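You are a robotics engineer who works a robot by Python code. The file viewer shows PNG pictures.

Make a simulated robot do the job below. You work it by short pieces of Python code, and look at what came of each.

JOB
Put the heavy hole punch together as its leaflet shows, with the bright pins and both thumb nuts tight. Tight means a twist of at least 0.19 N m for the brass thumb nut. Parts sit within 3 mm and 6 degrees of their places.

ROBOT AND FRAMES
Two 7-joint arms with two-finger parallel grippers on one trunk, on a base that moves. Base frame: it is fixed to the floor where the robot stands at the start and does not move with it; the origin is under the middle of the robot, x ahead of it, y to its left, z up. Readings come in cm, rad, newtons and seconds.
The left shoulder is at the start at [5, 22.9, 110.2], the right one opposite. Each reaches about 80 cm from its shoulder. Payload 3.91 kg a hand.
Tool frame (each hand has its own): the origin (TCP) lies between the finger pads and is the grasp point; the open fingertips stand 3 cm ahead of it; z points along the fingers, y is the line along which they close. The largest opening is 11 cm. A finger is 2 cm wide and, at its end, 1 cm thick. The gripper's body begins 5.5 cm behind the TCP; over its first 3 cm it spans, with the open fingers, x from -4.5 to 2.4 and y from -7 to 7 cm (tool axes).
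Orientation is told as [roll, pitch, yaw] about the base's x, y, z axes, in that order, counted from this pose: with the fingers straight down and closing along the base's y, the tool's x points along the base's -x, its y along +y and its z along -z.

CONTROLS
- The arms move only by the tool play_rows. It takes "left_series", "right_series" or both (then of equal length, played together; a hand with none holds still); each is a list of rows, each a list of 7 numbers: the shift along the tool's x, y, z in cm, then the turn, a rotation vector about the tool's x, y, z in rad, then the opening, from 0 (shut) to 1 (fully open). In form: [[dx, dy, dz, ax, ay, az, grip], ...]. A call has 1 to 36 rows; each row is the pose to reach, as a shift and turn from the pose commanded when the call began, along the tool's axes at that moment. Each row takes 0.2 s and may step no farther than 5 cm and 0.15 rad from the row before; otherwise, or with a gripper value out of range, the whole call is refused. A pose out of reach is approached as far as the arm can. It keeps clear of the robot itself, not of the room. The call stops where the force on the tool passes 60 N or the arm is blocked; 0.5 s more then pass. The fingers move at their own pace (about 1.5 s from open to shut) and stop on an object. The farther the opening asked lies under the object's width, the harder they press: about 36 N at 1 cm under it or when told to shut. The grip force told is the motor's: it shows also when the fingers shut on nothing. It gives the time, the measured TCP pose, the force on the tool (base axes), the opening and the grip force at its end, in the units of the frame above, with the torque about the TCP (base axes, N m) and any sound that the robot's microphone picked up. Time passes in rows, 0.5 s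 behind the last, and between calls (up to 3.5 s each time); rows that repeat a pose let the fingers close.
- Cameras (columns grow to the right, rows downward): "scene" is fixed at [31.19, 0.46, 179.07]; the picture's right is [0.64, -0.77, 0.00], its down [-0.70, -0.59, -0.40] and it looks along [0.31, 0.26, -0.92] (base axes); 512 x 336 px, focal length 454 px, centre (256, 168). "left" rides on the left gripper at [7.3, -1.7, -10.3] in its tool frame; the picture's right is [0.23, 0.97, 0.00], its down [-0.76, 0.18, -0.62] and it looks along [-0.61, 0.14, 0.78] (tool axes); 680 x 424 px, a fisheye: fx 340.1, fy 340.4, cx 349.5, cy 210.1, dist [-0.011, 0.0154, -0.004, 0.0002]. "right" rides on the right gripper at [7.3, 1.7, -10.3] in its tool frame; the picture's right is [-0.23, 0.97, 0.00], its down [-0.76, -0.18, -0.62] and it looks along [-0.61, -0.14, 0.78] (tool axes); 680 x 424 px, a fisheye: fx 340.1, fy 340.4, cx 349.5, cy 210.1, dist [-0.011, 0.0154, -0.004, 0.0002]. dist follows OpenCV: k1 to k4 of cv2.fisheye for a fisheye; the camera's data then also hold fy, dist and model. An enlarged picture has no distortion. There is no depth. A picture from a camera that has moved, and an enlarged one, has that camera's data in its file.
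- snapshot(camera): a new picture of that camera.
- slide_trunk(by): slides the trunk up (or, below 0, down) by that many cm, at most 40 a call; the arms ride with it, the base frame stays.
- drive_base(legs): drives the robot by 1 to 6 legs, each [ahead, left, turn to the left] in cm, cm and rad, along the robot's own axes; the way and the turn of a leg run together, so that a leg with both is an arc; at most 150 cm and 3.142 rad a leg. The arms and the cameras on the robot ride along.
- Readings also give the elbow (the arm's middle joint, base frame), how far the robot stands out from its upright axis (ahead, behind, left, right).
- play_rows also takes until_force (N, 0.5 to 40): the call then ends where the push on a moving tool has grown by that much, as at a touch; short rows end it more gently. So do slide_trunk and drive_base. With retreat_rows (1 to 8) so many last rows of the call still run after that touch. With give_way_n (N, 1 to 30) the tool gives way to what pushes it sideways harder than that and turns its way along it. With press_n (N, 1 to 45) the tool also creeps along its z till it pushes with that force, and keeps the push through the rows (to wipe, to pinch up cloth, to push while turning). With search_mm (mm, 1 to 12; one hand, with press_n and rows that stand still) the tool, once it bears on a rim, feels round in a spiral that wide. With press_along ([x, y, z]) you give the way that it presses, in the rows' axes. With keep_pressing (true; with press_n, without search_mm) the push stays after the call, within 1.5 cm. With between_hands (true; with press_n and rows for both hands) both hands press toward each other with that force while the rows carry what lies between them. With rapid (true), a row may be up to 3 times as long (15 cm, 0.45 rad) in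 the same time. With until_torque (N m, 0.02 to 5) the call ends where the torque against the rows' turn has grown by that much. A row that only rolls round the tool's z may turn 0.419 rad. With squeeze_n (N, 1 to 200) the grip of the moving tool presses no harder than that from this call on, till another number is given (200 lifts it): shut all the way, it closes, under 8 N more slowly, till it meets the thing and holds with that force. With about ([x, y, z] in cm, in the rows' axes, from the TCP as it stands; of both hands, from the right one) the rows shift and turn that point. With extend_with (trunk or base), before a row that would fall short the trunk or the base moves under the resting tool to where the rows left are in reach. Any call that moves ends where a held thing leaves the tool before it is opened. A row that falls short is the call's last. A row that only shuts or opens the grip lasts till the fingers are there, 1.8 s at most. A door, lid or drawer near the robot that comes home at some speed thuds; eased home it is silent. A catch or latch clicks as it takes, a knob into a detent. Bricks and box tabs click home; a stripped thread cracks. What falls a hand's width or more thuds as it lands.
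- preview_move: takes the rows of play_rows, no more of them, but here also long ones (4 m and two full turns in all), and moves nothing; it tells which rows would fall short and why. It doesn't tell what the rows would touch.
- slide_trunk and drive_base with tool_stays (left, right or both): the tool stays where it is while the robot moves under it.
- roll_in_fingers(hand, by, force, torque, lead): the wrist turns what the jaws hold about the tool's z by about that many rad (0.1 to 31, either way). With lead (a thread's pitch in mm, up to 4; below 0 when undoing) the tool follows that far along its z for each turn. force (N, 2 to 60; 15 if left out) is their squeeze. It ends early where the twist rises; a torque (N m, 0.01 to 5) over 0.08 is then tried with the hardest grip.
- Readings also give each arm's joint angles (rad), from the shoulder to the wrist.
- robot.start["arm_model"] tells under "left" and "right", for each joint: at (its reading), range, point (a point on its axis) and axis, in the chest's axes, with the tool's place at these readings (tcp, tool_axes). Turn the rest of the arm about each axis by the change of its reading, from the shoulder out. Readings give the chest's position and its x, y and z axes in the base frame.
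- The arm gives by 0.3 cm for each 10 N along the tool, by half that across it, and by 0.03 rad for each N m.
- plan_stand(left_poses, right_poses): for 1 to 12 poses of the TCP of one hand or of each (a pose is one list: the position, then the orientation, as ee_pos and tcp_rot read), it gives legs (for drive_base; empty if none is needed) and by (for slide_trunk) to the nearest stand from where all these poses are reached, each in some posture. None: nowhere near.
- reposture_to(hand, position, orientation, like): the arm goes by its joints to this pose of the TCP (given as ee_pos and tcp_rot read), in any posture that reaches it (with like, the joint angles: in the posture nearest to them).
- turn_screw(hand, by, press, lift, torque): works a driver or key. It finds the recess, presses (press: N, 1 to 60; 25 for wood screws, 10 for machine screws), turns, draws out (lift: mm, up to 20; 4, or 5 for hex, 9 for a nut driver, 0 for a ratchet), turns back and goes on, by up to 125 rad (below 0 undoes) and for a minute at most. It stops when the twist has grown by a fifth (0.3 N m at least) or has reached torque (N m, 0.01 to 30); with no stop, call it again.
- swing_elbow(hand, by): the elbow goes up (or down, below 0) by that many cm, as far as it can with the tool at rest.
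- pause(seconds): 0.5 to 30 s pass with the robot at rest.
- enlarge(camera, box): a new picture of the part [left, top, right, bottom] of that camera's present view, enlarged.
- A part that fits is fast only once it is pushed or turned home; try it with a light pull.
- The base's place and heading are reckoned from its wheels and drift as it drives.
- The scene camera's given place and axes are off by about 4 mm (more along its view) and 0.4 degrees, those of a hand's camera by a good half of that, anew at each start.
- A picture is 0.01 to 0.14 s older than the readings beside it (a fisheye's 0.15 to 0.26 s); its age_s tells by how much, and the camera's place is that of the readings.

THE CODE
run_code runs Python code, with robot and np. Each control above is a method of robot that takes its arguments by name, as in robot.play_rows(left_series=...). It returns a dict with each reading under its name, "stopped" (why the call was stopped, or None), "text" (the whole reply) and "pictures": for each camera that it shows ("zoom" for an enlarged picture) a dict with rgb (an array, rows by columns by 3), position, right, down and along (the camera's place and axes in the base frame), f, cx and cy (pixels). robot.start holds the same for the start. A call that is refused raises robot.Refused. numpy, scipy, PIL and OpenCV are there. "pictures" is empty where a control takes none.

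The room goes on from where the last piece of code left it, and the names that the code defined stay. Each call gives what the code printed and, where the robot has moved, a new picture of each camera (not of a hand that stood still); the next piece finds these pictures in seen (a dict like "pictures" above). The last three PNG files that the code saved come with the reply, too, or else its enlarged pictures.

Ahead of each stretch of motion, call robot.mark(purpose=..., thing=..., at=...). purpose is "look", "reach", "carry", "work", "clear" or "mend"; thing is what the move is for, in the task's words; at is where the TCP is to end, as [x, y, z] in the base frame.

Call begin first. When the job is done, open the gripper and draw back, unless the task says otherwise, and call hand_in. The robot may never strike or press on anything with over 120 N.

Request:
begin()

```text
The code runs in /workdir/runs/start0.
time_s: 0.0
left_ee_pos: [28.92, 34.05, 109.16]
left_tcp_rot: [-0.001, -0.001, -0.001]
left_ft_force: [-0.1, 0.2, -0.8]
left_wrist_torque: [-0.01, -0.03, 0.0]
left_width: 11.0
left_gripper_force: 0.0
left_joint angles: [0.166, 1.986, 0.297, 2.171, -0.963, 1.695, -2.475]
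left_elbow: [4.94, 50.88, 123.38]
right_ee_pos: [35.09, 1.54, 109.51]
right_tcp_rot: [0.002, 0.0, -0.002]
right_ft_force: [0.9, -0.7, 0.7]
right_wrist_torque: [0.04, 0.0, 0.0]
right_width: 10.99
right_gripper_force: 0.0
right_joint angles: [1.932, 0.218, -1.368, 1.717, -1.171, 1.78, -1.562]
right_elbow: [34.07, -27.56, 121.37]
trunk travel left (down, up): [-32.2, 18.1]
robot x, y, heading: [-0.12, -0.03, 0.002]
stands out: [40.8, 29.5, 58.4, 33.1]
chest position: [0.04, -0.04, 110.28]
chest axes: [[1.0, 0.0, 0.0], [0.0, 1.0, 0.0], [0.0, 0.0, 1.0]]
at 0 s; pictures: scene, right, left
```

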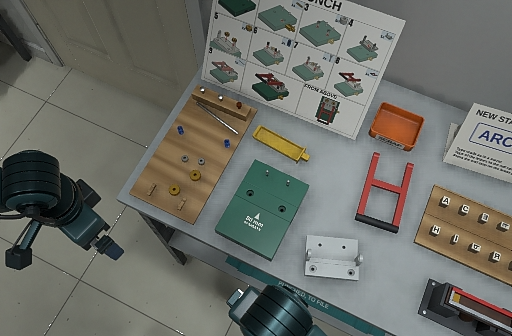

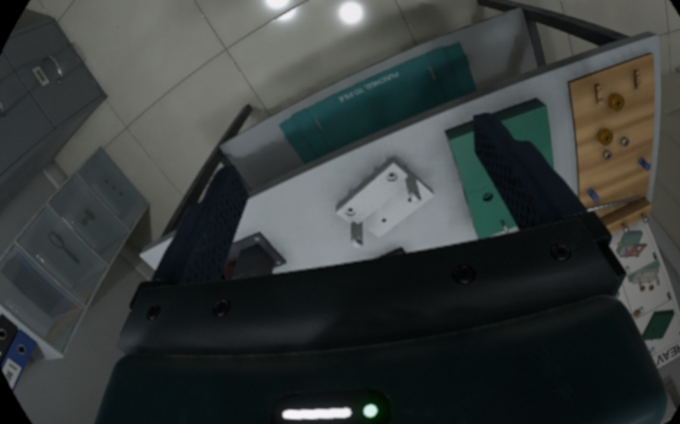

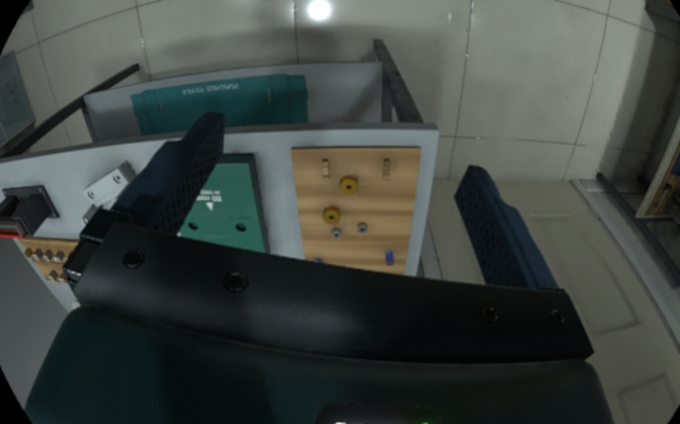

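```python
import cv2, json
from PIL import Image
print({k:v for k,v in robot.start.items() if k not in ('pictures','text')})
for k,p in robot.start['pictures'].items():
    print(k,{a:b for a,b in p.items() if a!='rgb'})
def zoom(cam,box,name=None):
    r=robot.enlarge(camera=cam,box=list(box))
    p=r['pictures']['zoom']
    if name: Image.fromarray(p['rgb']).save(name)
    return p
z=zoom('scene',[195,0,410,145],'leaf.png')
print(z['rgb'].shape,{a:b for a,b in z.items() if a!='rgb'})
```

```text
{'stopped': None, 'time_s': 0.0, 'left_ee_pos': [28.92, 34.05, 109.16], 'left_tcp_rot': [-0.001, -0.001, -0.001], 'left_ft_force': [-0.1, 0.2, -0.8], 'left_wrist_torque': [-0.01, -0.03, 0.0], 'left_width': 11.0, 'left_gripper_force': 0.0, 'left_joint angles': [0.166, 1.986, 0.297, 2.171, -0.963, 1.695, -2.475], 'left_elbow': [4.94, 50.88, 123.38], 'right_ee_pos': [35.09, 1.54, 109.51], 'right_tcp_rot': [0.002, 0.0, -0.002], 'right_ft_force': [0.9, -0.7, 0.7], 'right_wrist_torque': [0.04, 0.0, 0.0], 'right_width': 10.99, 'right_gripper_force': 0.0, 'right_joint angles': [1.932, 0.218, -1.368, 1.717, -1.171, 1.78, -1.562], 'right_elbow': [34.07, -27.56, 121.37], 'trunk travel left (down, up)': [-32.2, 18.1], 'robot x, y, heading': [-0.12, -0.03, 0.002], 'stands out': [40.8, 29.5, 58.4, 33.1], 'chest position': [0.04, -0.04, 110.28], 'chest axes': [[1.0, 0.0, 0.0], [0.0, 1.0, 0.0], [0.0, 0.0, 1.0]], 'arm_model': {'left': {'at': [0.16616, 1.98618, 0.29583, 2.17067, -0.96342, 1.69384, -2.47453], 'range': [[-1.15192, 2.96706], [-0.40143, 2.56563], [-2.56563, 2.56563], [0.03491, 2.51327], [-2.86234, 2.86234], [-2.00713, 2.00713], [-3.00197, 3.00197]], 'point': [[5.0, 16.46, 0.0], [5.0, 22.9, 0.0], [4.38, 31.41, 3.7], [4.73, 51.03, 13.18], [13.12, 46.51, 15.5], [29.03, 34.0, 18.01], [29.03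, 33.99, 12.51]], 'axis': [[0.0, -1.0, 0.0], [0.9862, 0.0, 0.1654], [0.0668, -0.9149, -0.3981], [0.4324, 0.3861, -0.8149], [-0.7799, 0.6136, -0.1231], [0.6183, 0.7859, 0.0001], [-0.0003, 0.0002, 1.0]], 'slides': [False, False, False, False, False, False, False], 'tcp': [29.04, 33.99, -0.99], 'tool_axes': [[-1.0, -0.0004, -0.0003], [-0.0004, 1.0, -0.0002], [0.0003, -0.0002, -1.0]]}, 'right': {'at': [1.93208, 0.21764, -1.36921, 1.71705, -1.17164, 1.78058, -1.56224], 'range': [[-1.15192, 2.96706], [-0.40143, 2.56563], [-2.56563, 2.56563], [0.03491, 2.51327], [-2.86234, 2.86234], [-2.00713, 2.00713], [-3.00197, 3.00197]], 'point': [[5.0, -16.46, 0.0], [5.0, -22.9, 0.0], [13.49, -24.91, 3.21], [33.57, -27.68, 11.22], [35.34, -18.44, 13.99], [35.19, 1.51, 18.25], [35.19, 1.51, 12.75]], 'axis': [[0.0, -1.0, 0.0], [0.3535, 0.0, -0.9354], [0.9134, -0.2159, 0.3452], [-0.3868, -0.1955, 0.9012], [-0.0074, 0.9779, 0.209], [-1.0, -0.0076, 0.0005], [-0.0005, 0.0007, -1.0]], 'slides': [False, False, False, False, False, False, False], 'tcp': [35.18, 1.52, -0.75], 'tool_axes': [[-1.0, 0.0009, 0.0005], [0.0009, 1.0, 0.0007], [-0.0005, 0.0007, -1.0]]}}}
scene {'position': array([ 31.19,   0.46, 179.07]), 'right': array([ 0.6419, -0.7668,  0.    ]), 'down': array([-0.7035, -0.5889, -0.3979]), 'along': array([ 0.3051,  0.2554, -0.9174]), 'f': 453.5, 'cx': 256.0, 'cy': 168.0, 'age_s': 0.124}
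right {'position': array([ 27.75,   3.24, 119.84]), 'right': array([ 2.292e-01,  9.733e-01, -3.000e-04]), 'down': array([ 0.7617, -0.1791,  0.6226]), 'along': array([ 0.606 , -0.143 , -0.7825]), 'f': 340.1, 'cx': 349.5, 'cy': 210.1, 'fy': 340.4, 'dist': array([-0.011 ,  0.0154, -0.004 ,  0.0002]), 'model': 'fisheye', 'age_s': 0.177}
left {'position': array([ 21.75,  32.19, 119.64]), 'right': array([-2.269e-01,  9.740e-01, -6.000e-04]), 'down': array([0.7616, 0.1779, 0.6232]), 'along': array([ 0.6071,  0.1409, -0.782 ]), 'f': 340.1, 'cx': 349.5, 'cy': 210.1, 'fy': 340.4, 'dist': array([-0.011 ,  0.0154, -0.004 ,  0.0002]), 'model': 'fisheye', 'age_s': 0.193}
(336, 512, 3) {'position': array([ 31.19,   0.46, 179.07]), 'right': array([ 0.6419, -0.7668,  0.    ]), 'down': array([-0.7035, -0.5889, -0.3979]), 'along': array([ 0.3051,  0.2554, -0.9174]), 'f': 1050.9, 'cx': 148.2, 'cy': 389.3, 'age_s': 0.124}
at 0 s; pictures: leaf.png
```

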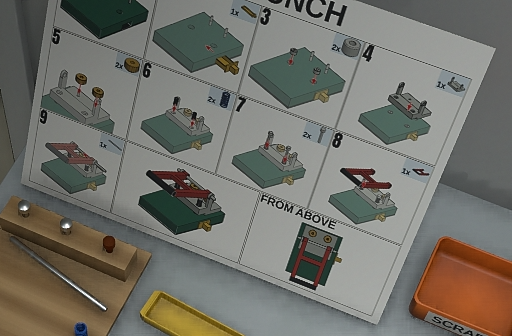

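```python
def zc(cam,cx,cy,w,name=None,up=2):
    W,H=(512,336) if cam=='scene' else (680,424)
    h=w*H/W
    l=min(max(cx-w/2,0),W-w); t=min(max(cy-h/2,0),H-h)
    p=zoom(cam,[round(l),round(t),round(l+w),round(t+h)])
    if name:
        im=cv2.resize(p['rgb'],None,fx=up,fy=up,interpolation=cv2.INTER_CUBIC)
        Image.fromarray(im).save(name)
    return p
zc('scene',240,10,70,'a.png');zc('scene',280,18,70,'b.png');zc('scene',322,30,70,'c.png');
```

```text
at 0 s; pictures: a.png, b.png, c.png
```

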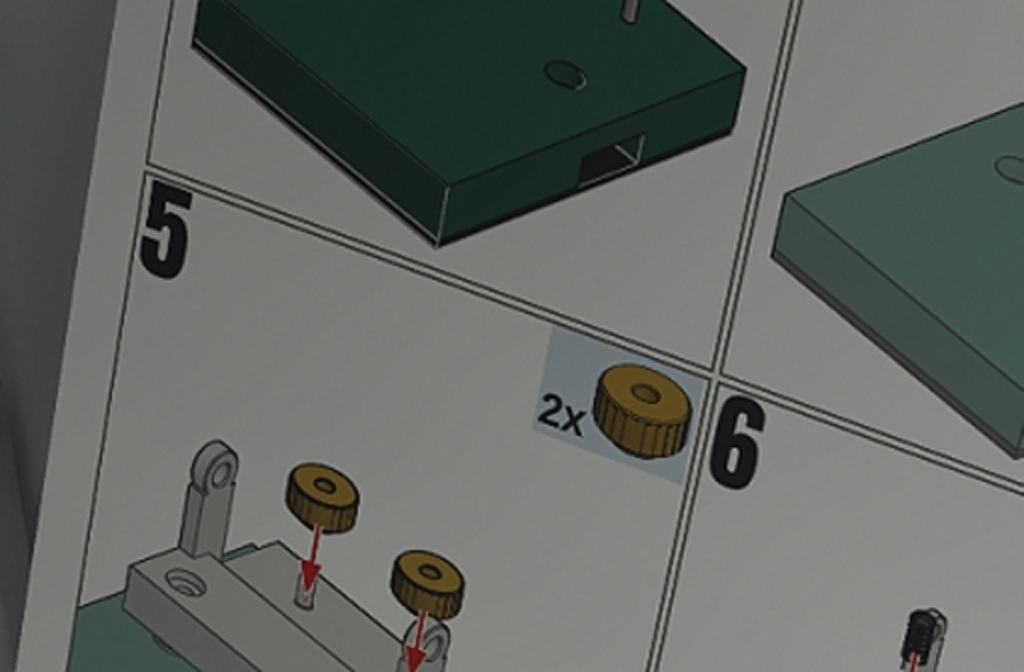

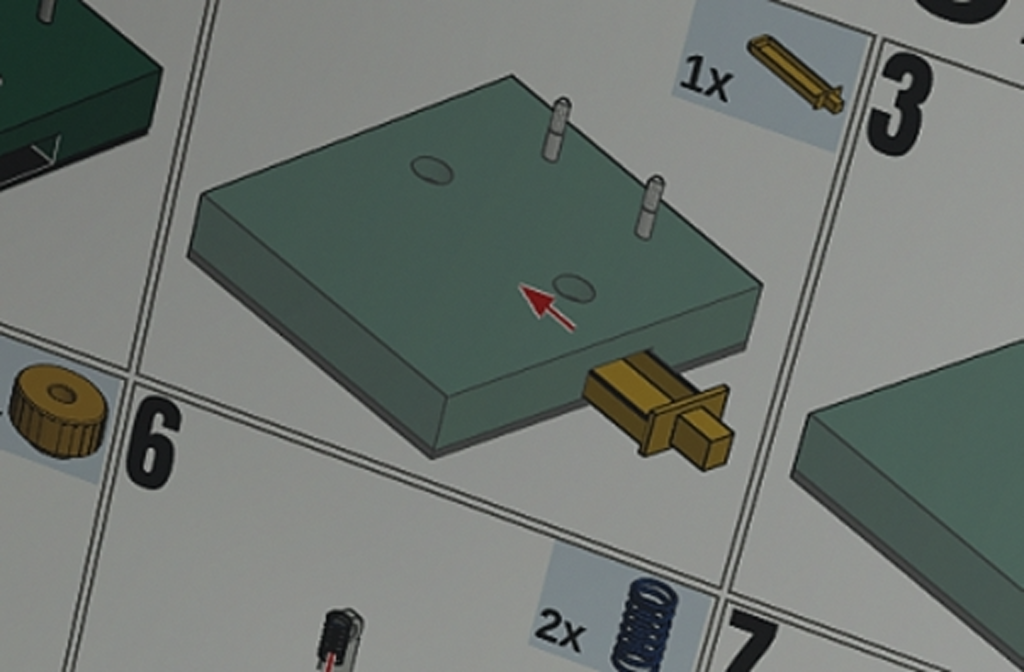

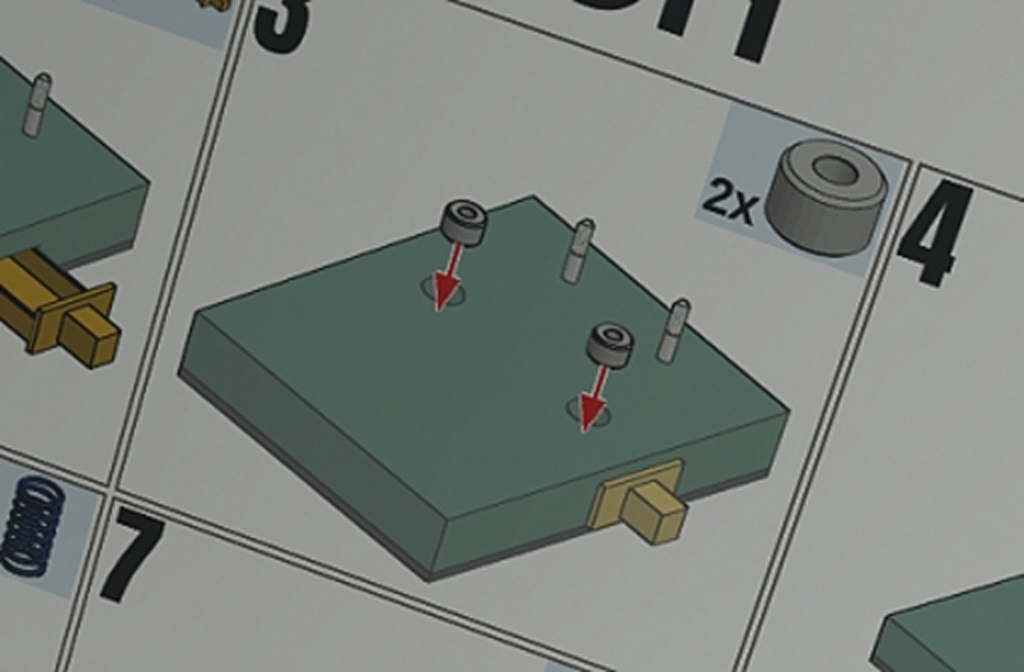

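```python
zc('scene',368,42,64,'a.png');zc('scene',232,38,64,'b.png');zc('scene',272,50,64,'c.png');
```

```text
at 0 s; pictures: a.png, b.png, c.png
```

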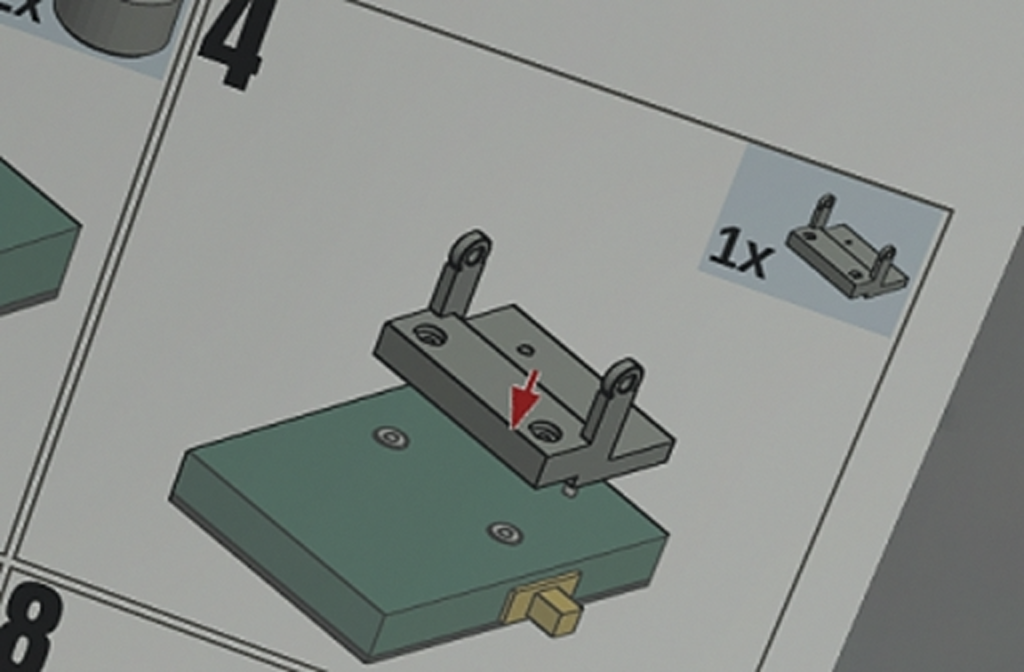

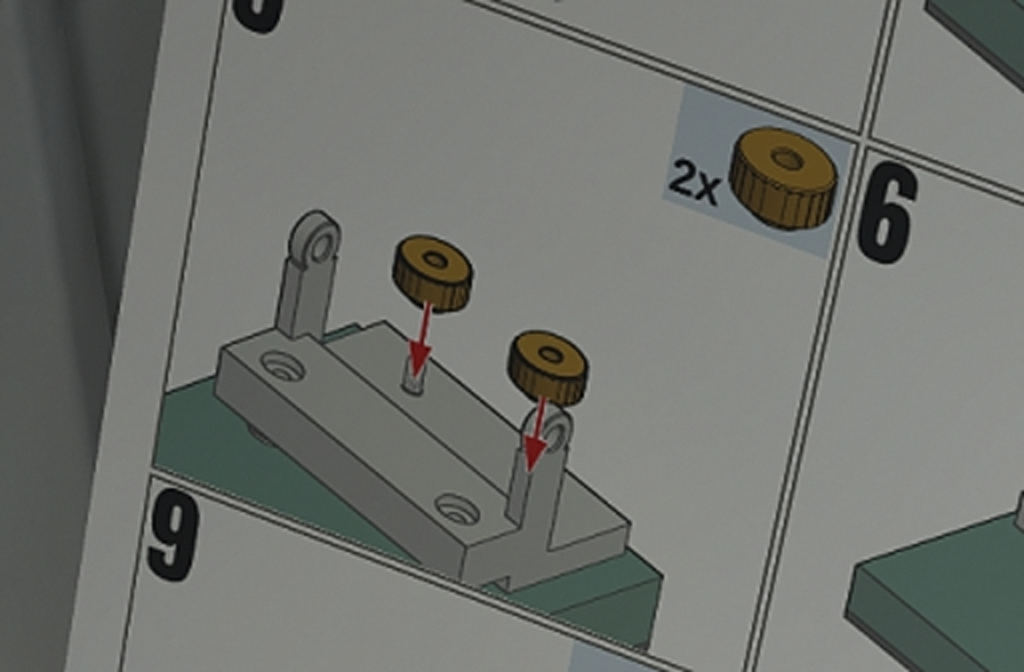

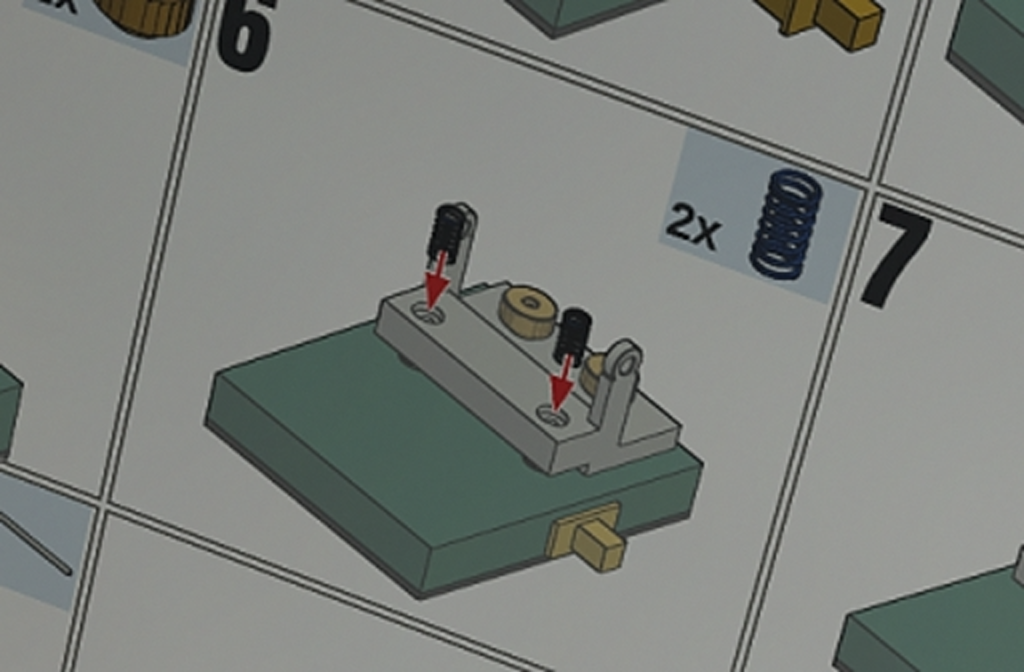

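```python
zc('scene',311,64,64,'a.png');zc('scene',354,80,64,'b.png');zc('scene',228,68,64,'c.png');
```

```text
at 0 s; pictures: a.png, b.png, c.png
```

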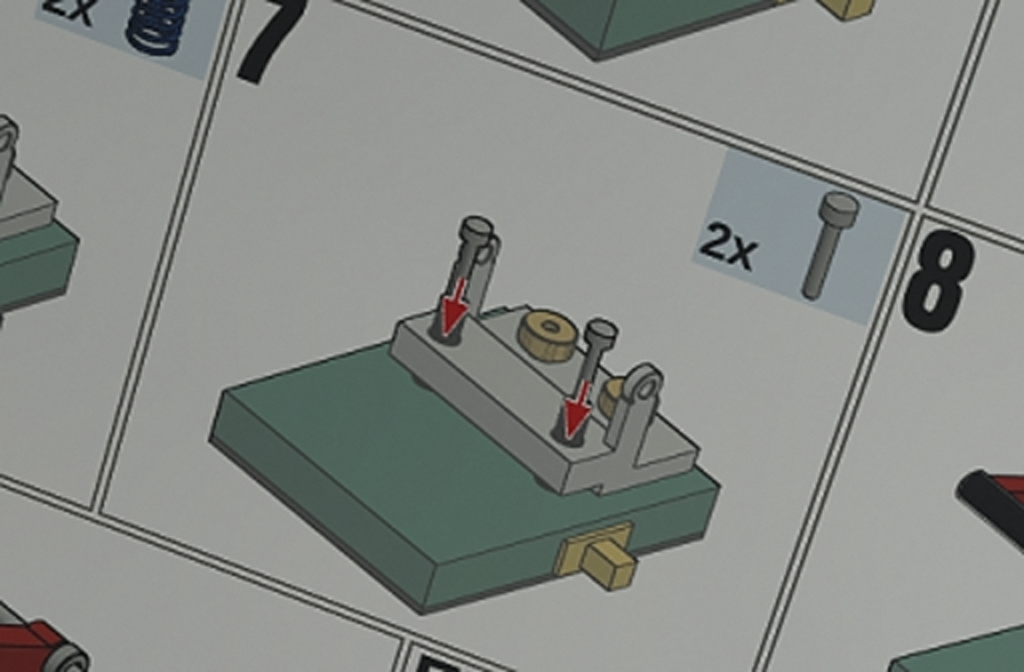

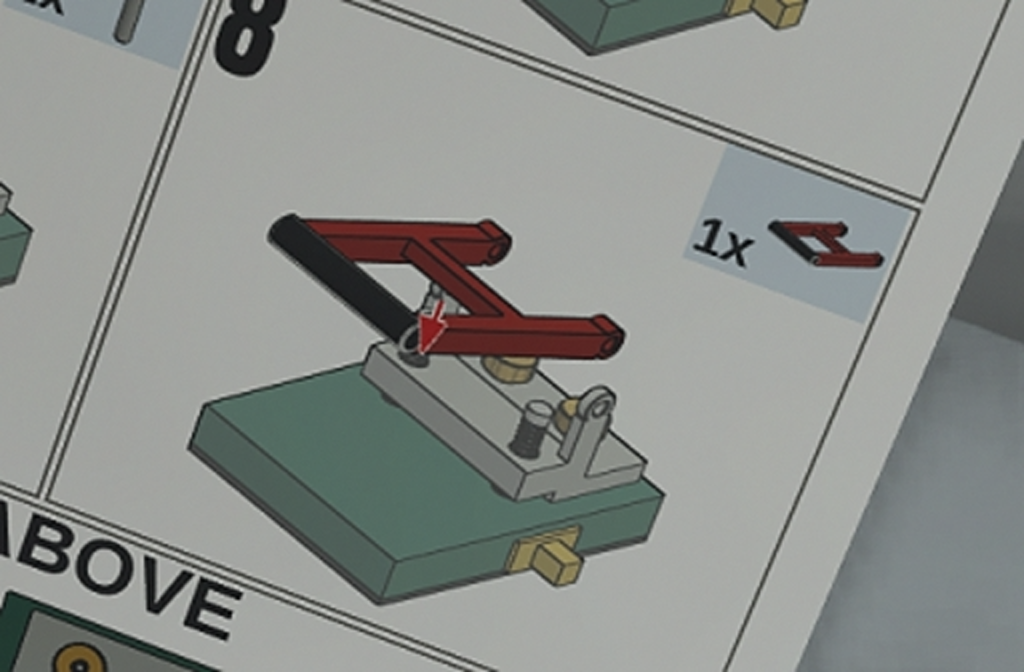

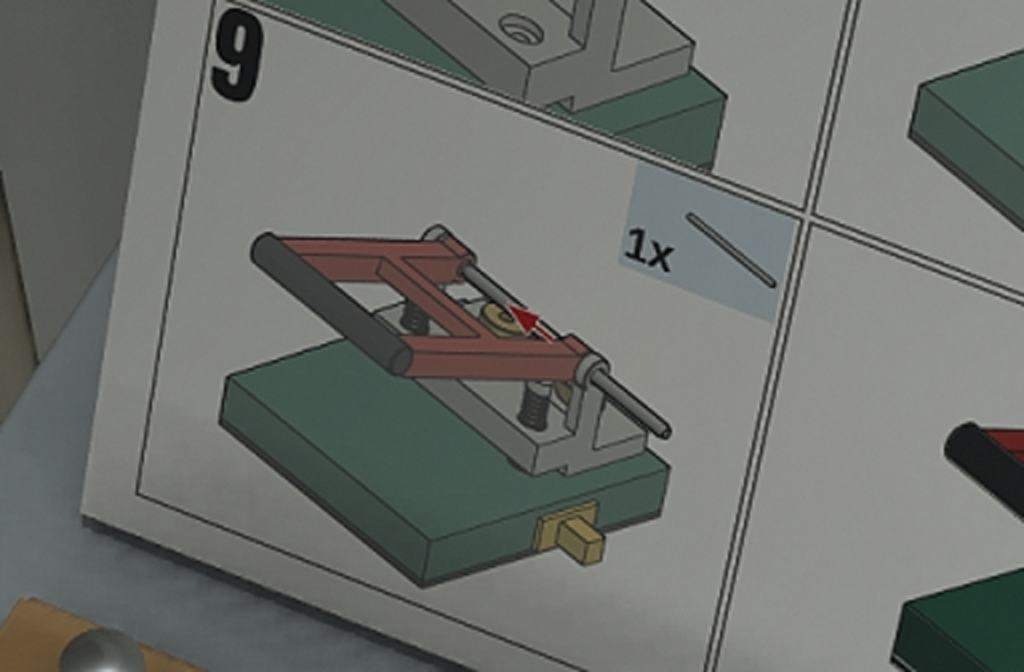

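```python
zc('scene',272,86,64,'a.png');zc('scene',328,107,64,'b.png');zc('scene',220,110,85,'c.png');
```

```text
at 0 s; pictures: a.png, b.png, c.png
```

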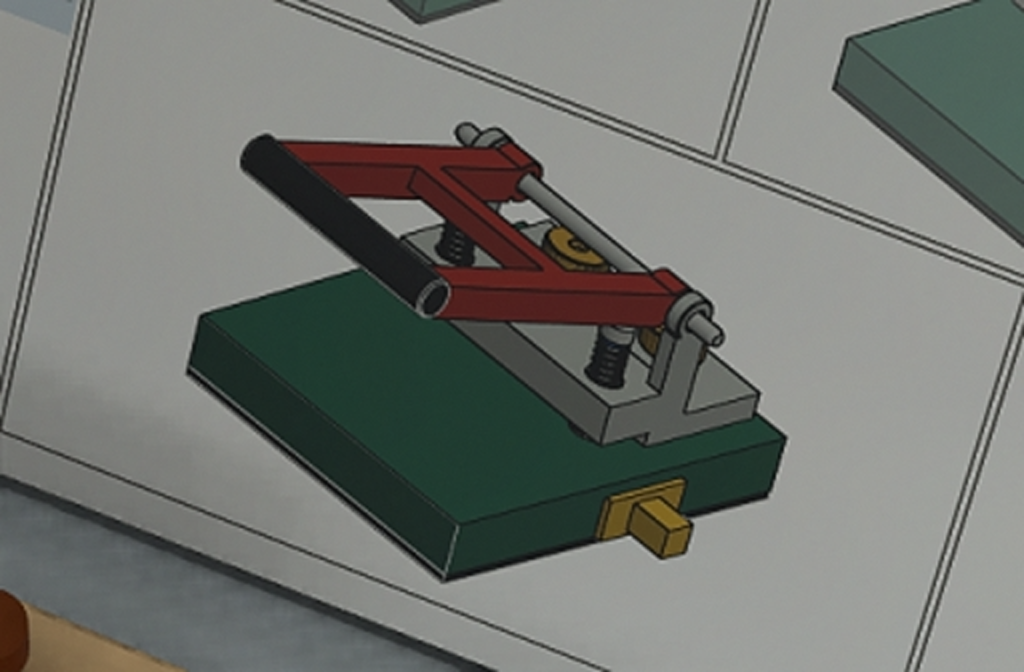

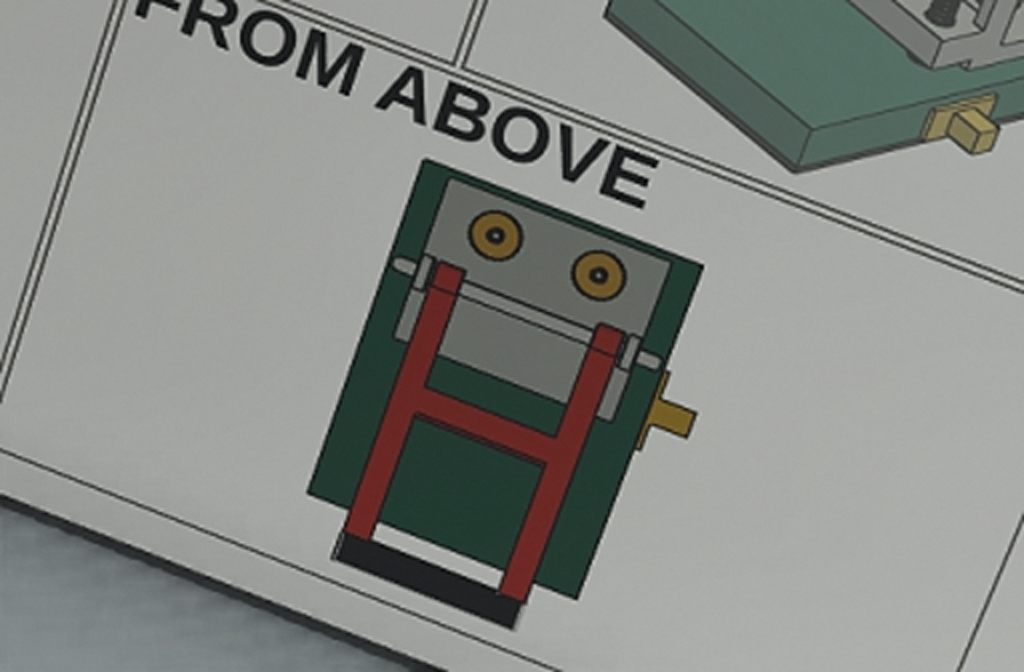

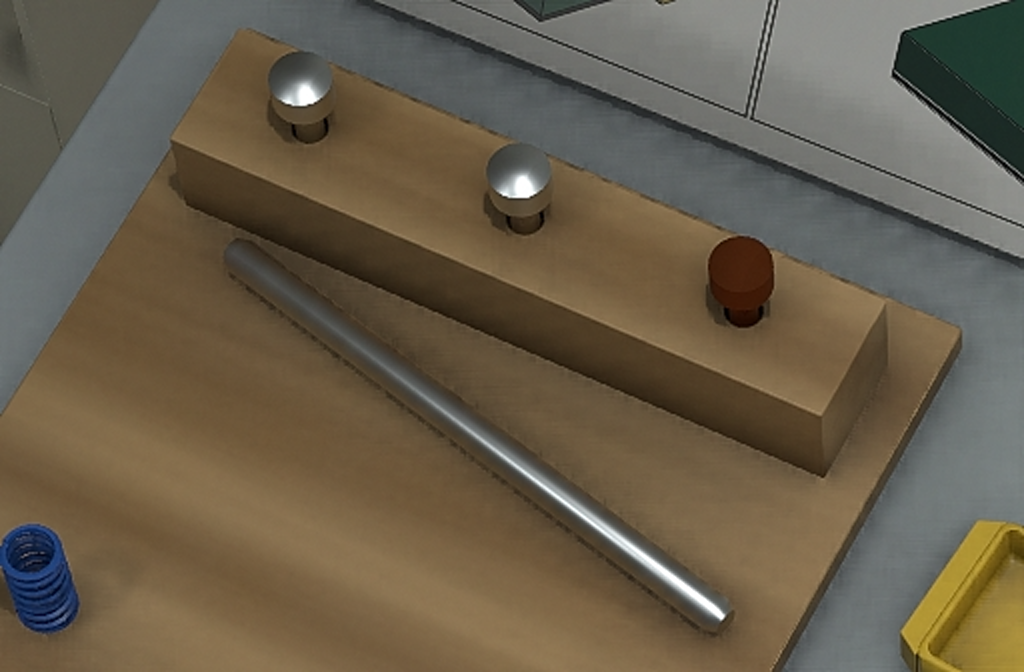

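```python
S={}
S['board']=zc('scene',185,175,110,'a.png');S['base']=zc('scene',262,205,150,'b.png');S['block']=zc('scene',332,258,85,'c.png');
```

```text
at 0 s; pictures: a.png, b.png, c.png
```

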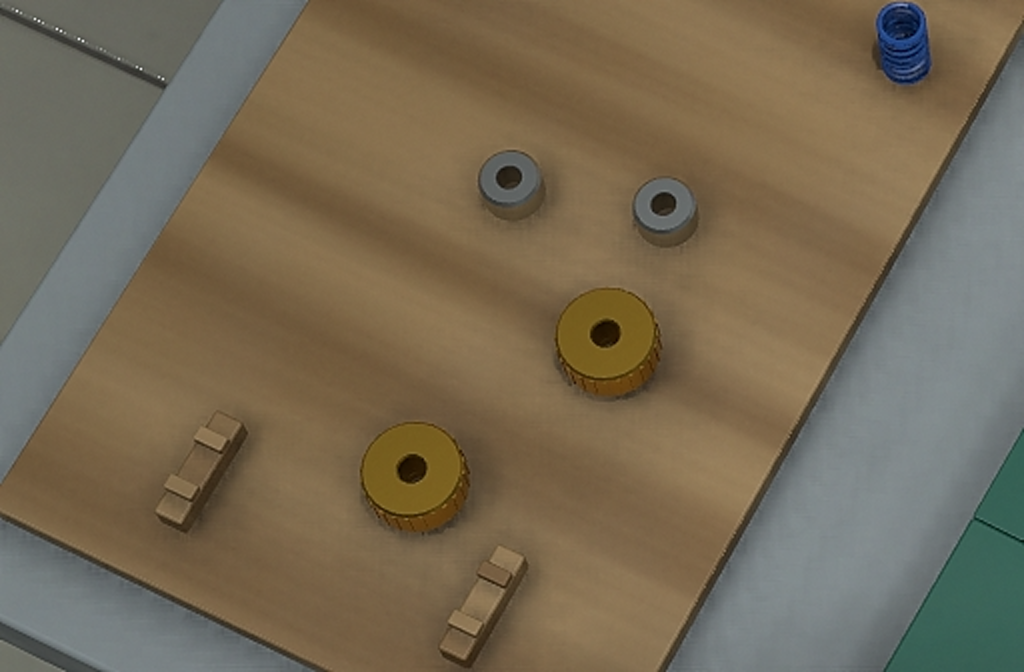

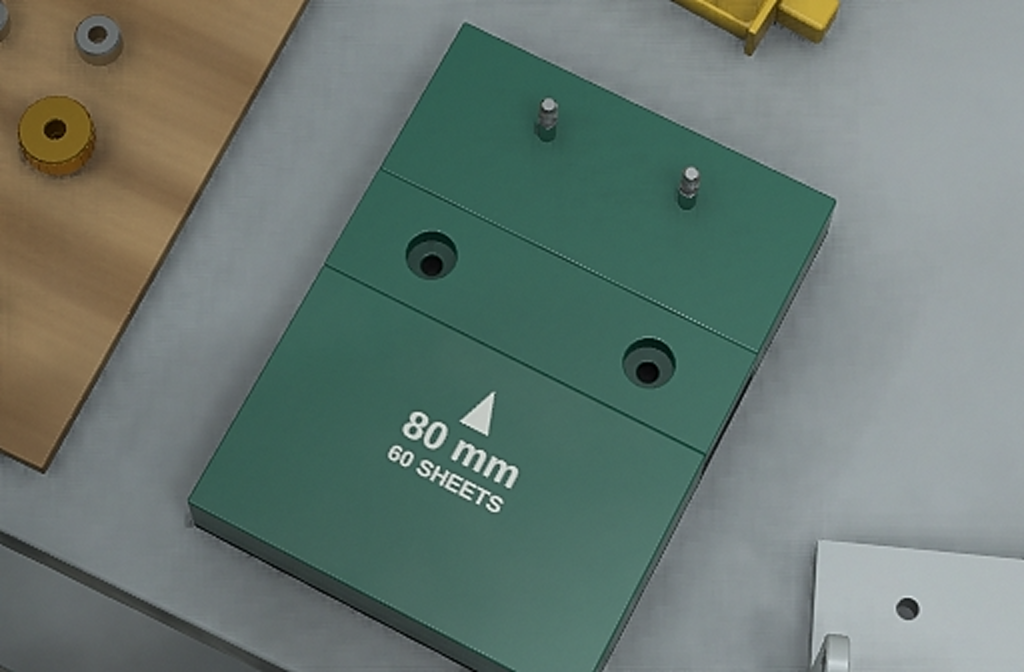

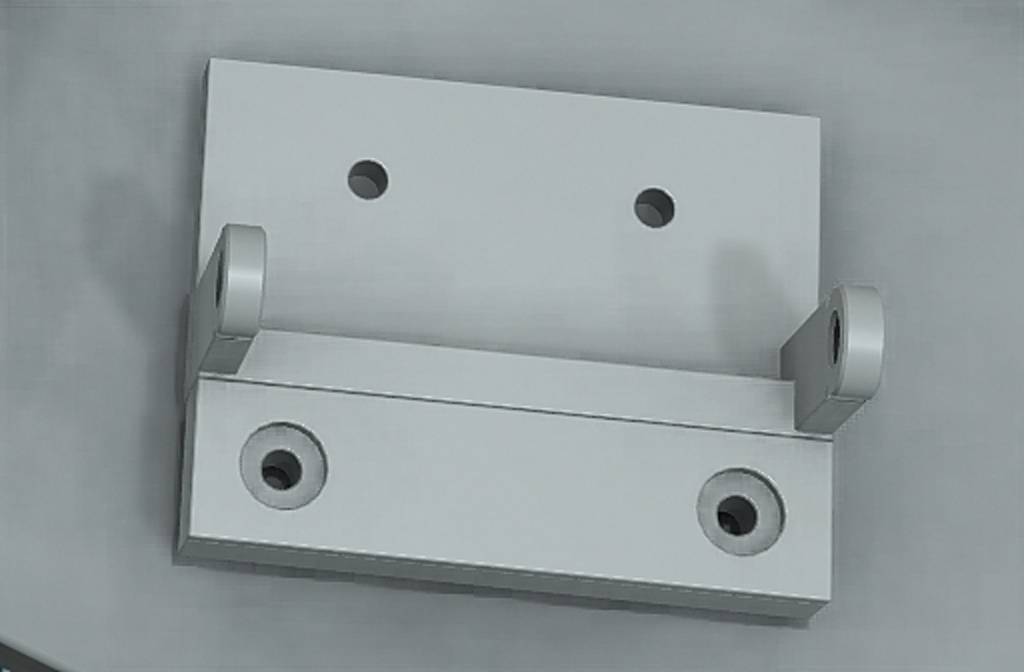

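```python
S['drawer']=zc('scene',282,145,85,'a.png');S['lever']=zc('scene',385,192,140,'b.png');S['right']=zc('scene',420,150,184,'c.png');
```

```text
at 0 s; pictures: a.png, b.png, c.png
```

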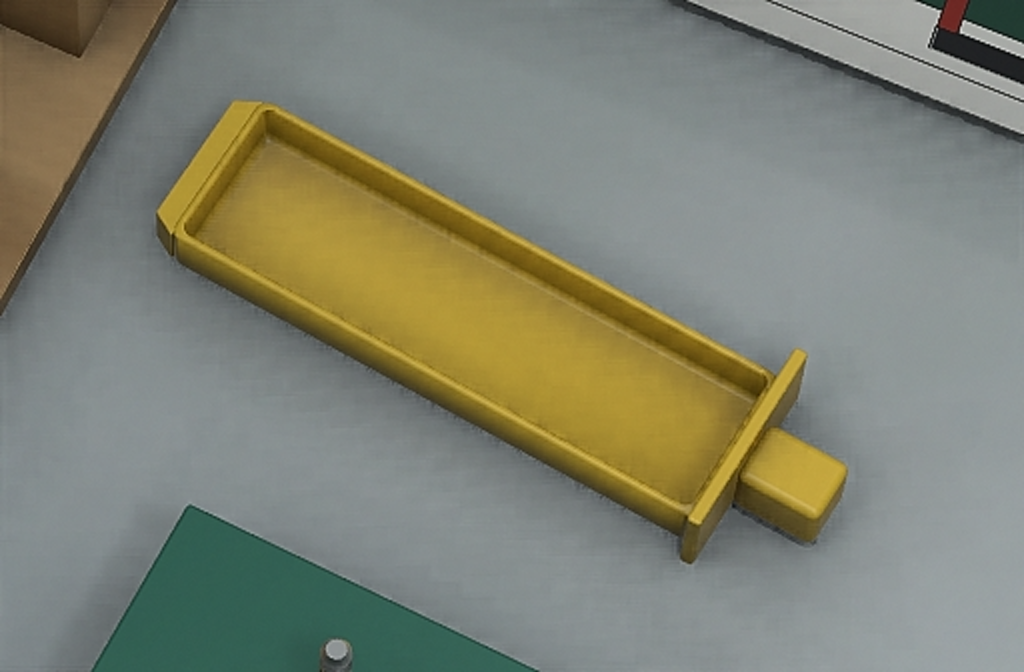

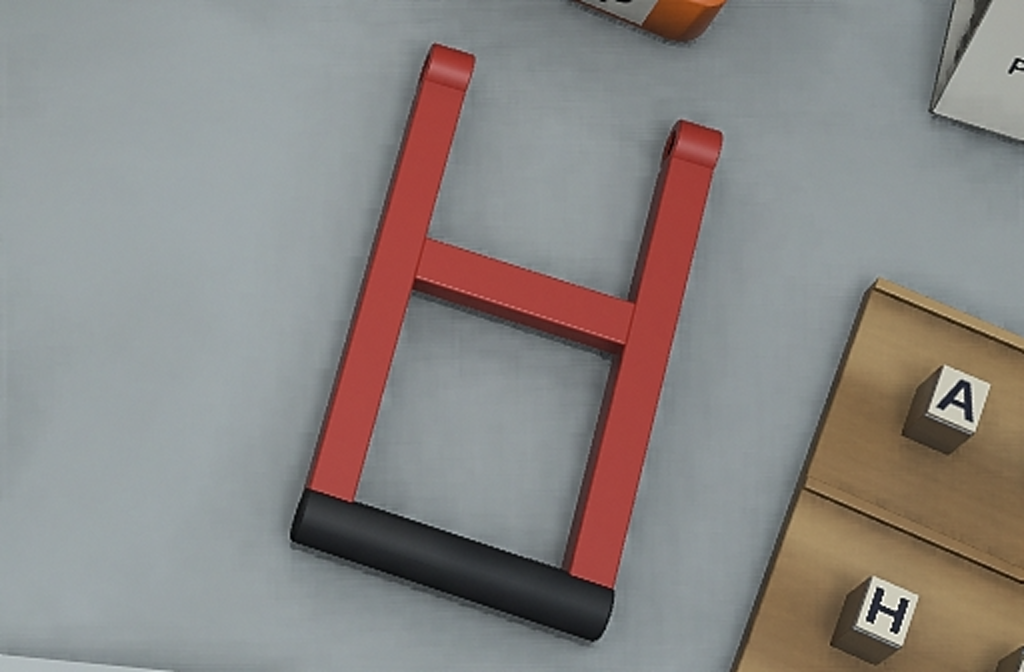

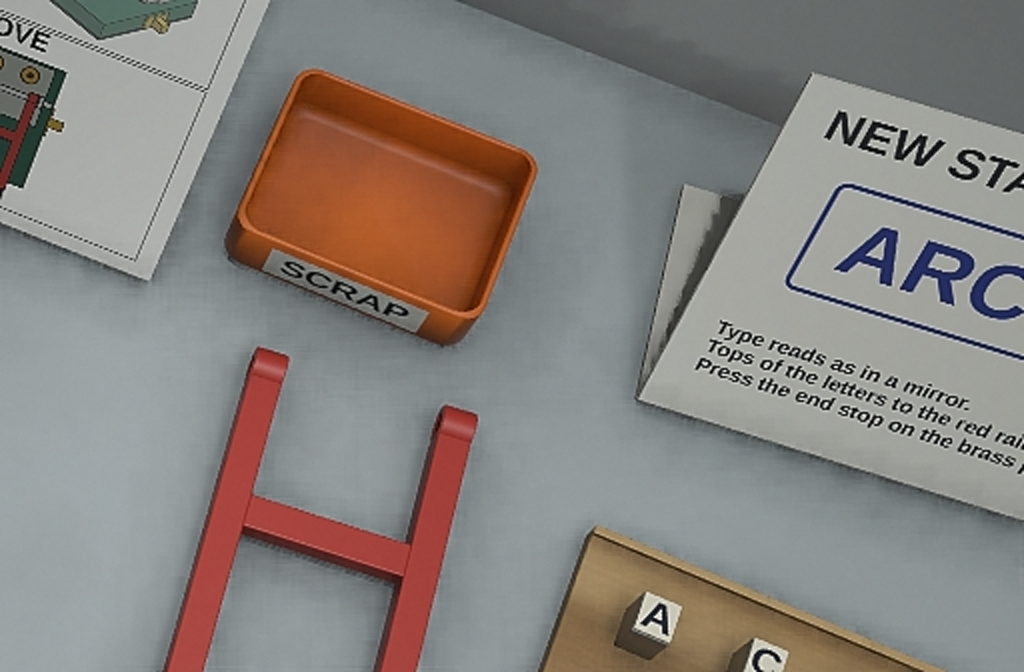

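```python
L0=zc('left',350,205,170,'a.png',1.5);R0=zc('right',385,200,130,'b.png',1.5);R1=zc('right',630,290,150,'c.png',1.5);
```

```text
at 0 s; pictures: a.png, b.png, c.png
```

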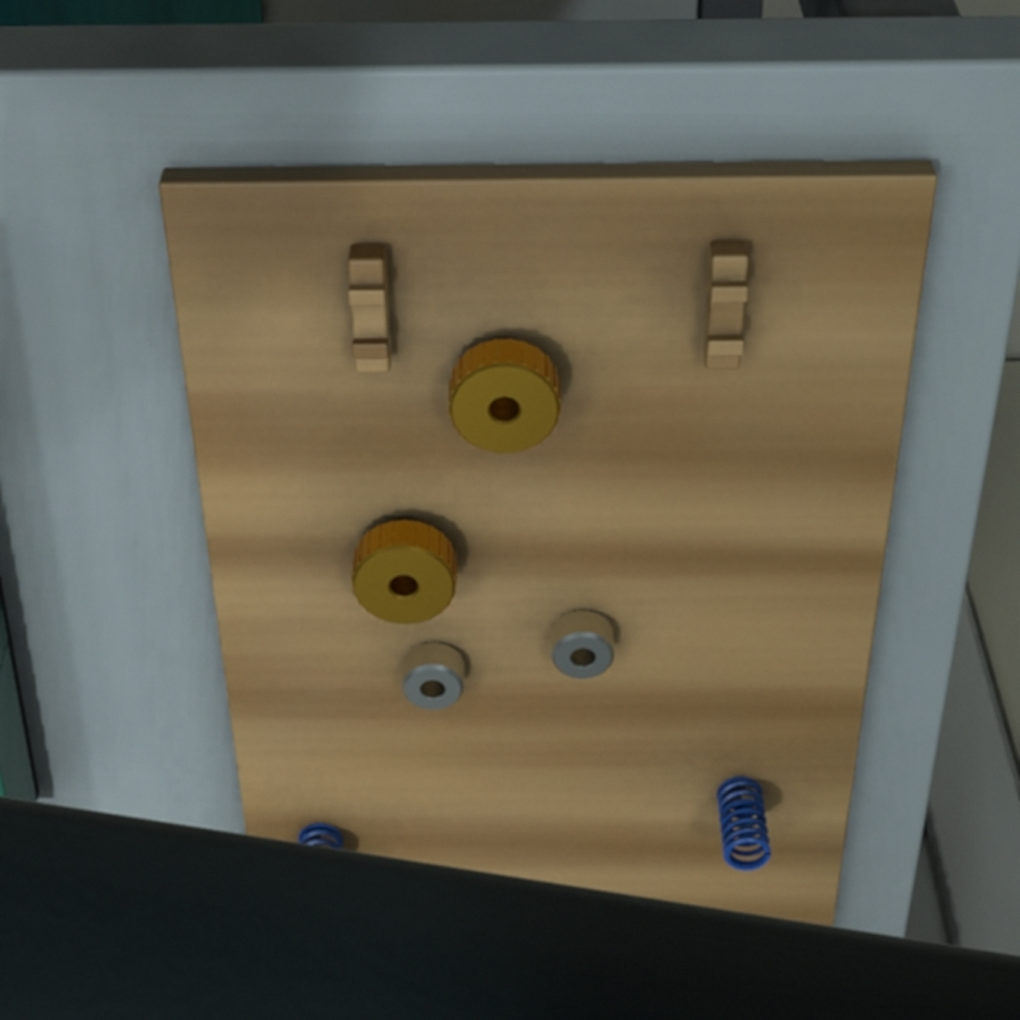

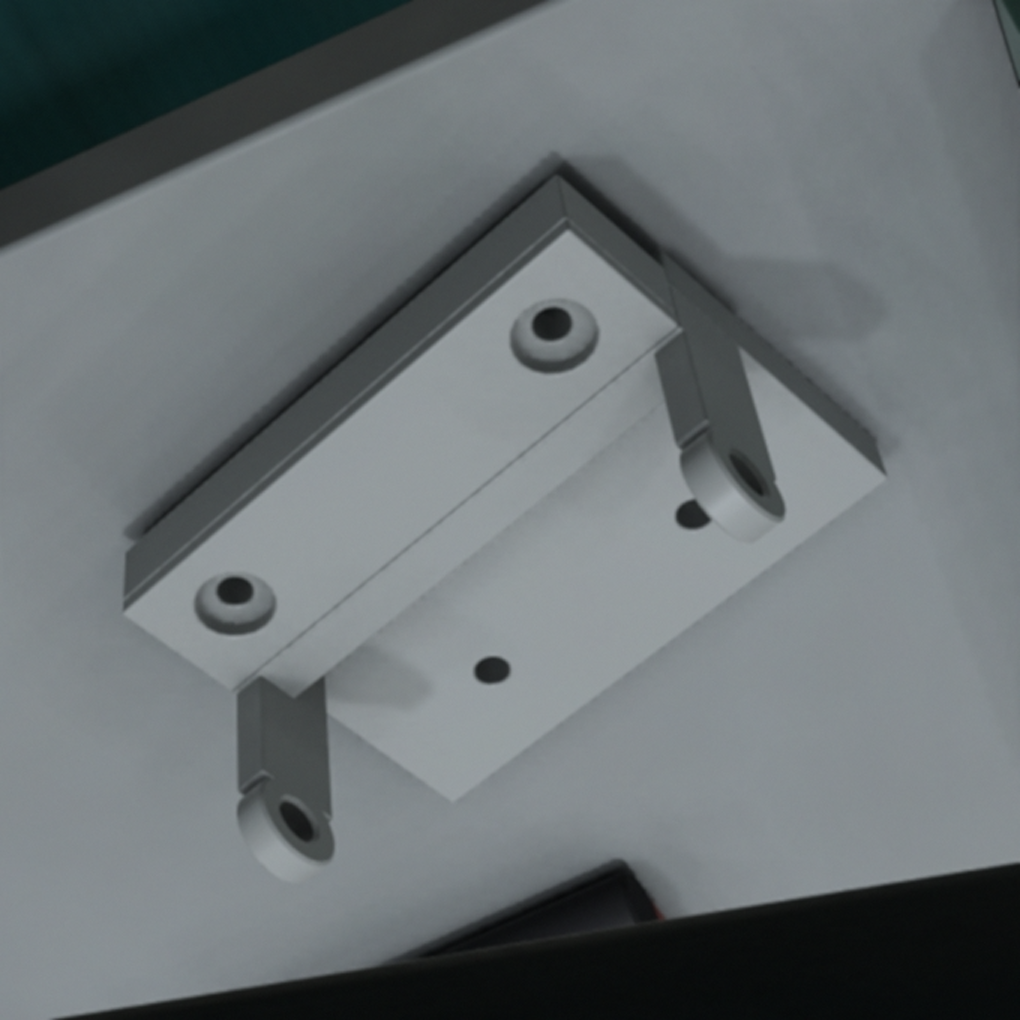

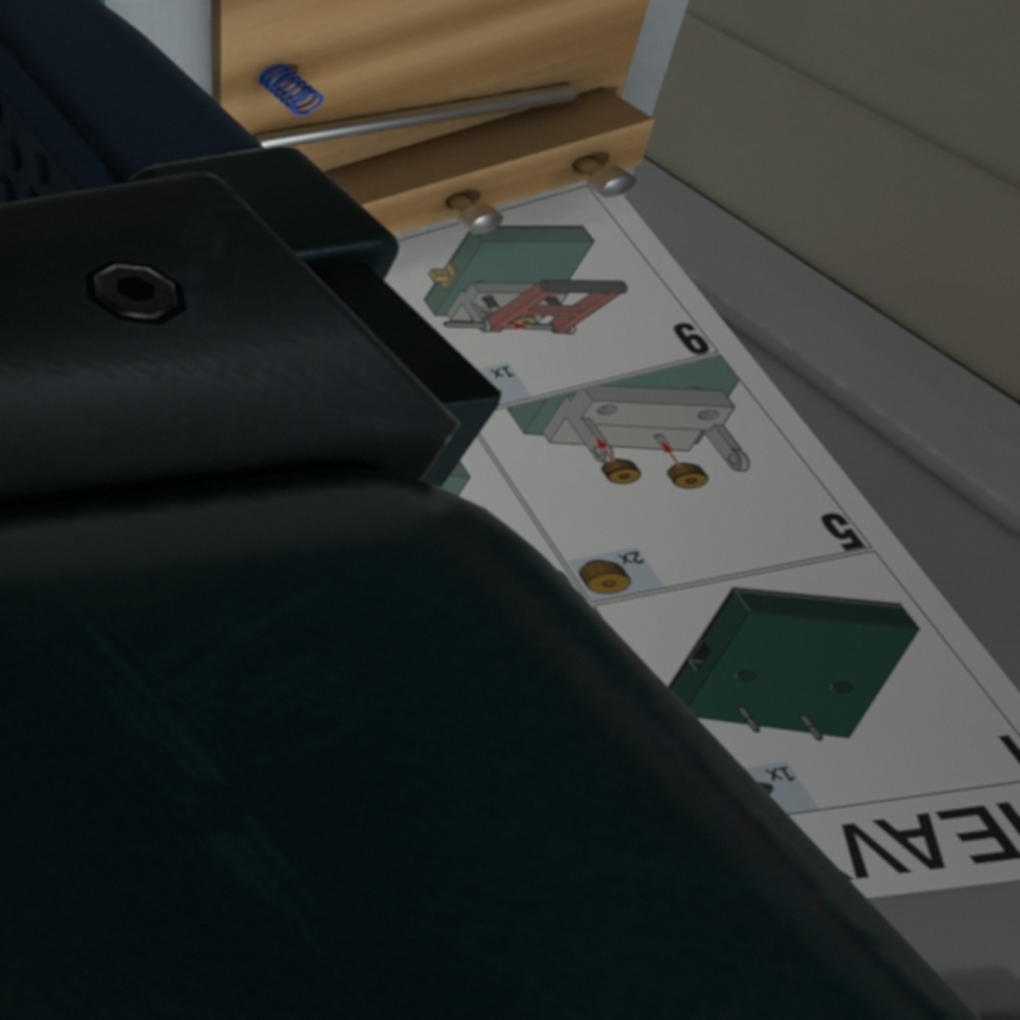

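```python
from scipy.spatial.transform import Rotation as Rot
np.set_printoptions(precision=3,suppress=True,linewidth=150)
def ray(p,u,v,up=1):
    u=(u+0.5)/up-0.5; v=(v+0.5)/up-0.5
    if p.get('model')=='fisheye':
        K=np.array([[p['f'],0,p['cx']],[0,p['fy'],p['cy']],[0,0,1]])
        x,y=cv2.fisheye.undistortPoints(np.array([[[u,v]]],float),K,np.array(p['dist'],float))[0,0]
    else:
        x=(u-p['cx'])/p['f'];y=(v-p['cy'])/p.get('fy',p['f'])
    d=p['along']+x*p['right']+y*p['down']
    return np.array(p['position'],float),d/np.linalg.norm(d)
def tri(*rays):
    A=np.zeros((3,3));b=np.zeros(3)
    for o,d in rays:
        M=np.eye(3)-np.outer(d,d);A+=M;b+=M@o
    X=np.linalg.solve(A,b)
    return X,[round(float(np.linalg.norm(np.cross(X-o,d))),3) for o,d in rays]
def onz(r,z):
    o,d=r;return o+d*(z-o[2])/d[2]
for p in (L0,R0,R1,S['board']): print(p['rgb'].shape,{a:b for a,b in p.items() if a!='rgb'})
for n,a,b in [('nutA',(412,468),(504,408)),('nutB',(605,333),(403,585)),('dieA',(509,177),(582,656)),('dieB',(663,203),(433,688)),('boardc',(1,492),(936,176))]:
    print(n,tri(ray(S['board'],*a,2),ray(L0,*b,1.5)))
for n,a,b in [('h1',(368,179),(692,514)),('h2',(655,207),(492,670)),('c1',(210,58),(886,476)),('c2',(820,118),(453,801)),('f1',(190,536),(568,230)),('f2',(830,600),(124,612)),('s1',(284,465),(554,335)),('s2',(741,511),(235,603))]:
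    print(n,tri(ray(S['block'],*a,2),ray(R0,*b,1.5)))
R2=zc('right',495,170,150,'a.png',1.5);L1=zc('left',220,205,120,'b.png',1.5);R3=zc('right',612,130,130,'c.png',1.5);
```

```text
(680, 680, 3) {'position': array([ 21.75,  32.19, 119.64]), 'right': array([-0.227,  0.974, -0.001]), 'down': array([0.762, 0.178, 0.623]), 'along': array([ 0.607,  0.141, -0.782]), 'f': 1317.8, 'cx': 337.8, 'cy': 360.8, 'age_s': 0.193}
(680, 680, 3) {'position': array([ 27.75,   3.24, 119.84]), 'right': array([ 0.229,  0.973, -0.   ]), 'down': array([ 0.762, -0.179,  0.623]), 'along': array([ 0.606, -0.143, -0.782]), 'f': 1723.7, 'cx': 150.8, 'cy': 393.4, 'age_s': 0.177}
(680, 680, 3) {'position': array([ 27.75,   3.24, 119.84]), 'right': array([ 0.229,  0.973, -0.   ]), 'down': array([ 0.762, -0.179,  0.623]), 'along': array([ 0.606, -0.143, -0.782]), 'f': 681.3, 'cx': -402.3, 'cy': 95.5, 'age_s': 0.177}
(336, 512, 3) {'position': array([ 31.19,   0.46, 179.07]), 'right': array([ 0.642, -0.767,  0.   ]), 'down': array([-0.704, -0.589, -0.398]), 'along': array([ 0.305,  0.255, -0.917]), 'f': 2110.9, 'cx': 586.5, 'cy': 135.4, 'age_s': 0.124}
nutA (array([47.324, 38.227, 81.966]), [0.236, 0.236])
nutB (array([52.962, 36.976, 82.13 ]), [0.242, 0.242])
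dieA (array([54.706, 42.015, 81.543]), [0.218, 0.218])
dieB (array([56.649, 38.487, 81.607]), [0.233, 0.233])
boardc (array([40.723, 46.873, 79.039]), [0.226, 0.226])
h1 (array([59.081,  5.185, 79.678]), [0.062, 0.062])
h2 (array([62.022,  0.776, 79.792]), [0.084, 0.084])
c1 (array([59.038,  8.874, 79.654]), [0.019, 0.019])
c2 (array([65.319, -0.611, 79.906]), [0.096, 0.096])
f1 (array([51.511,  3.732, 80.878]), [0.02, 0.02])
f2 (array([57.791, -5.748, 81.19 ]), [0.123, 0.123])
s1 (array([53.591,  3.186, 80.885]), [0.039, 0.039])
s2 (array([58.079, -3.632, 81.158]), [0.114, 0.114])
at 0 s; pictures: a.png, b.png, c.png
```

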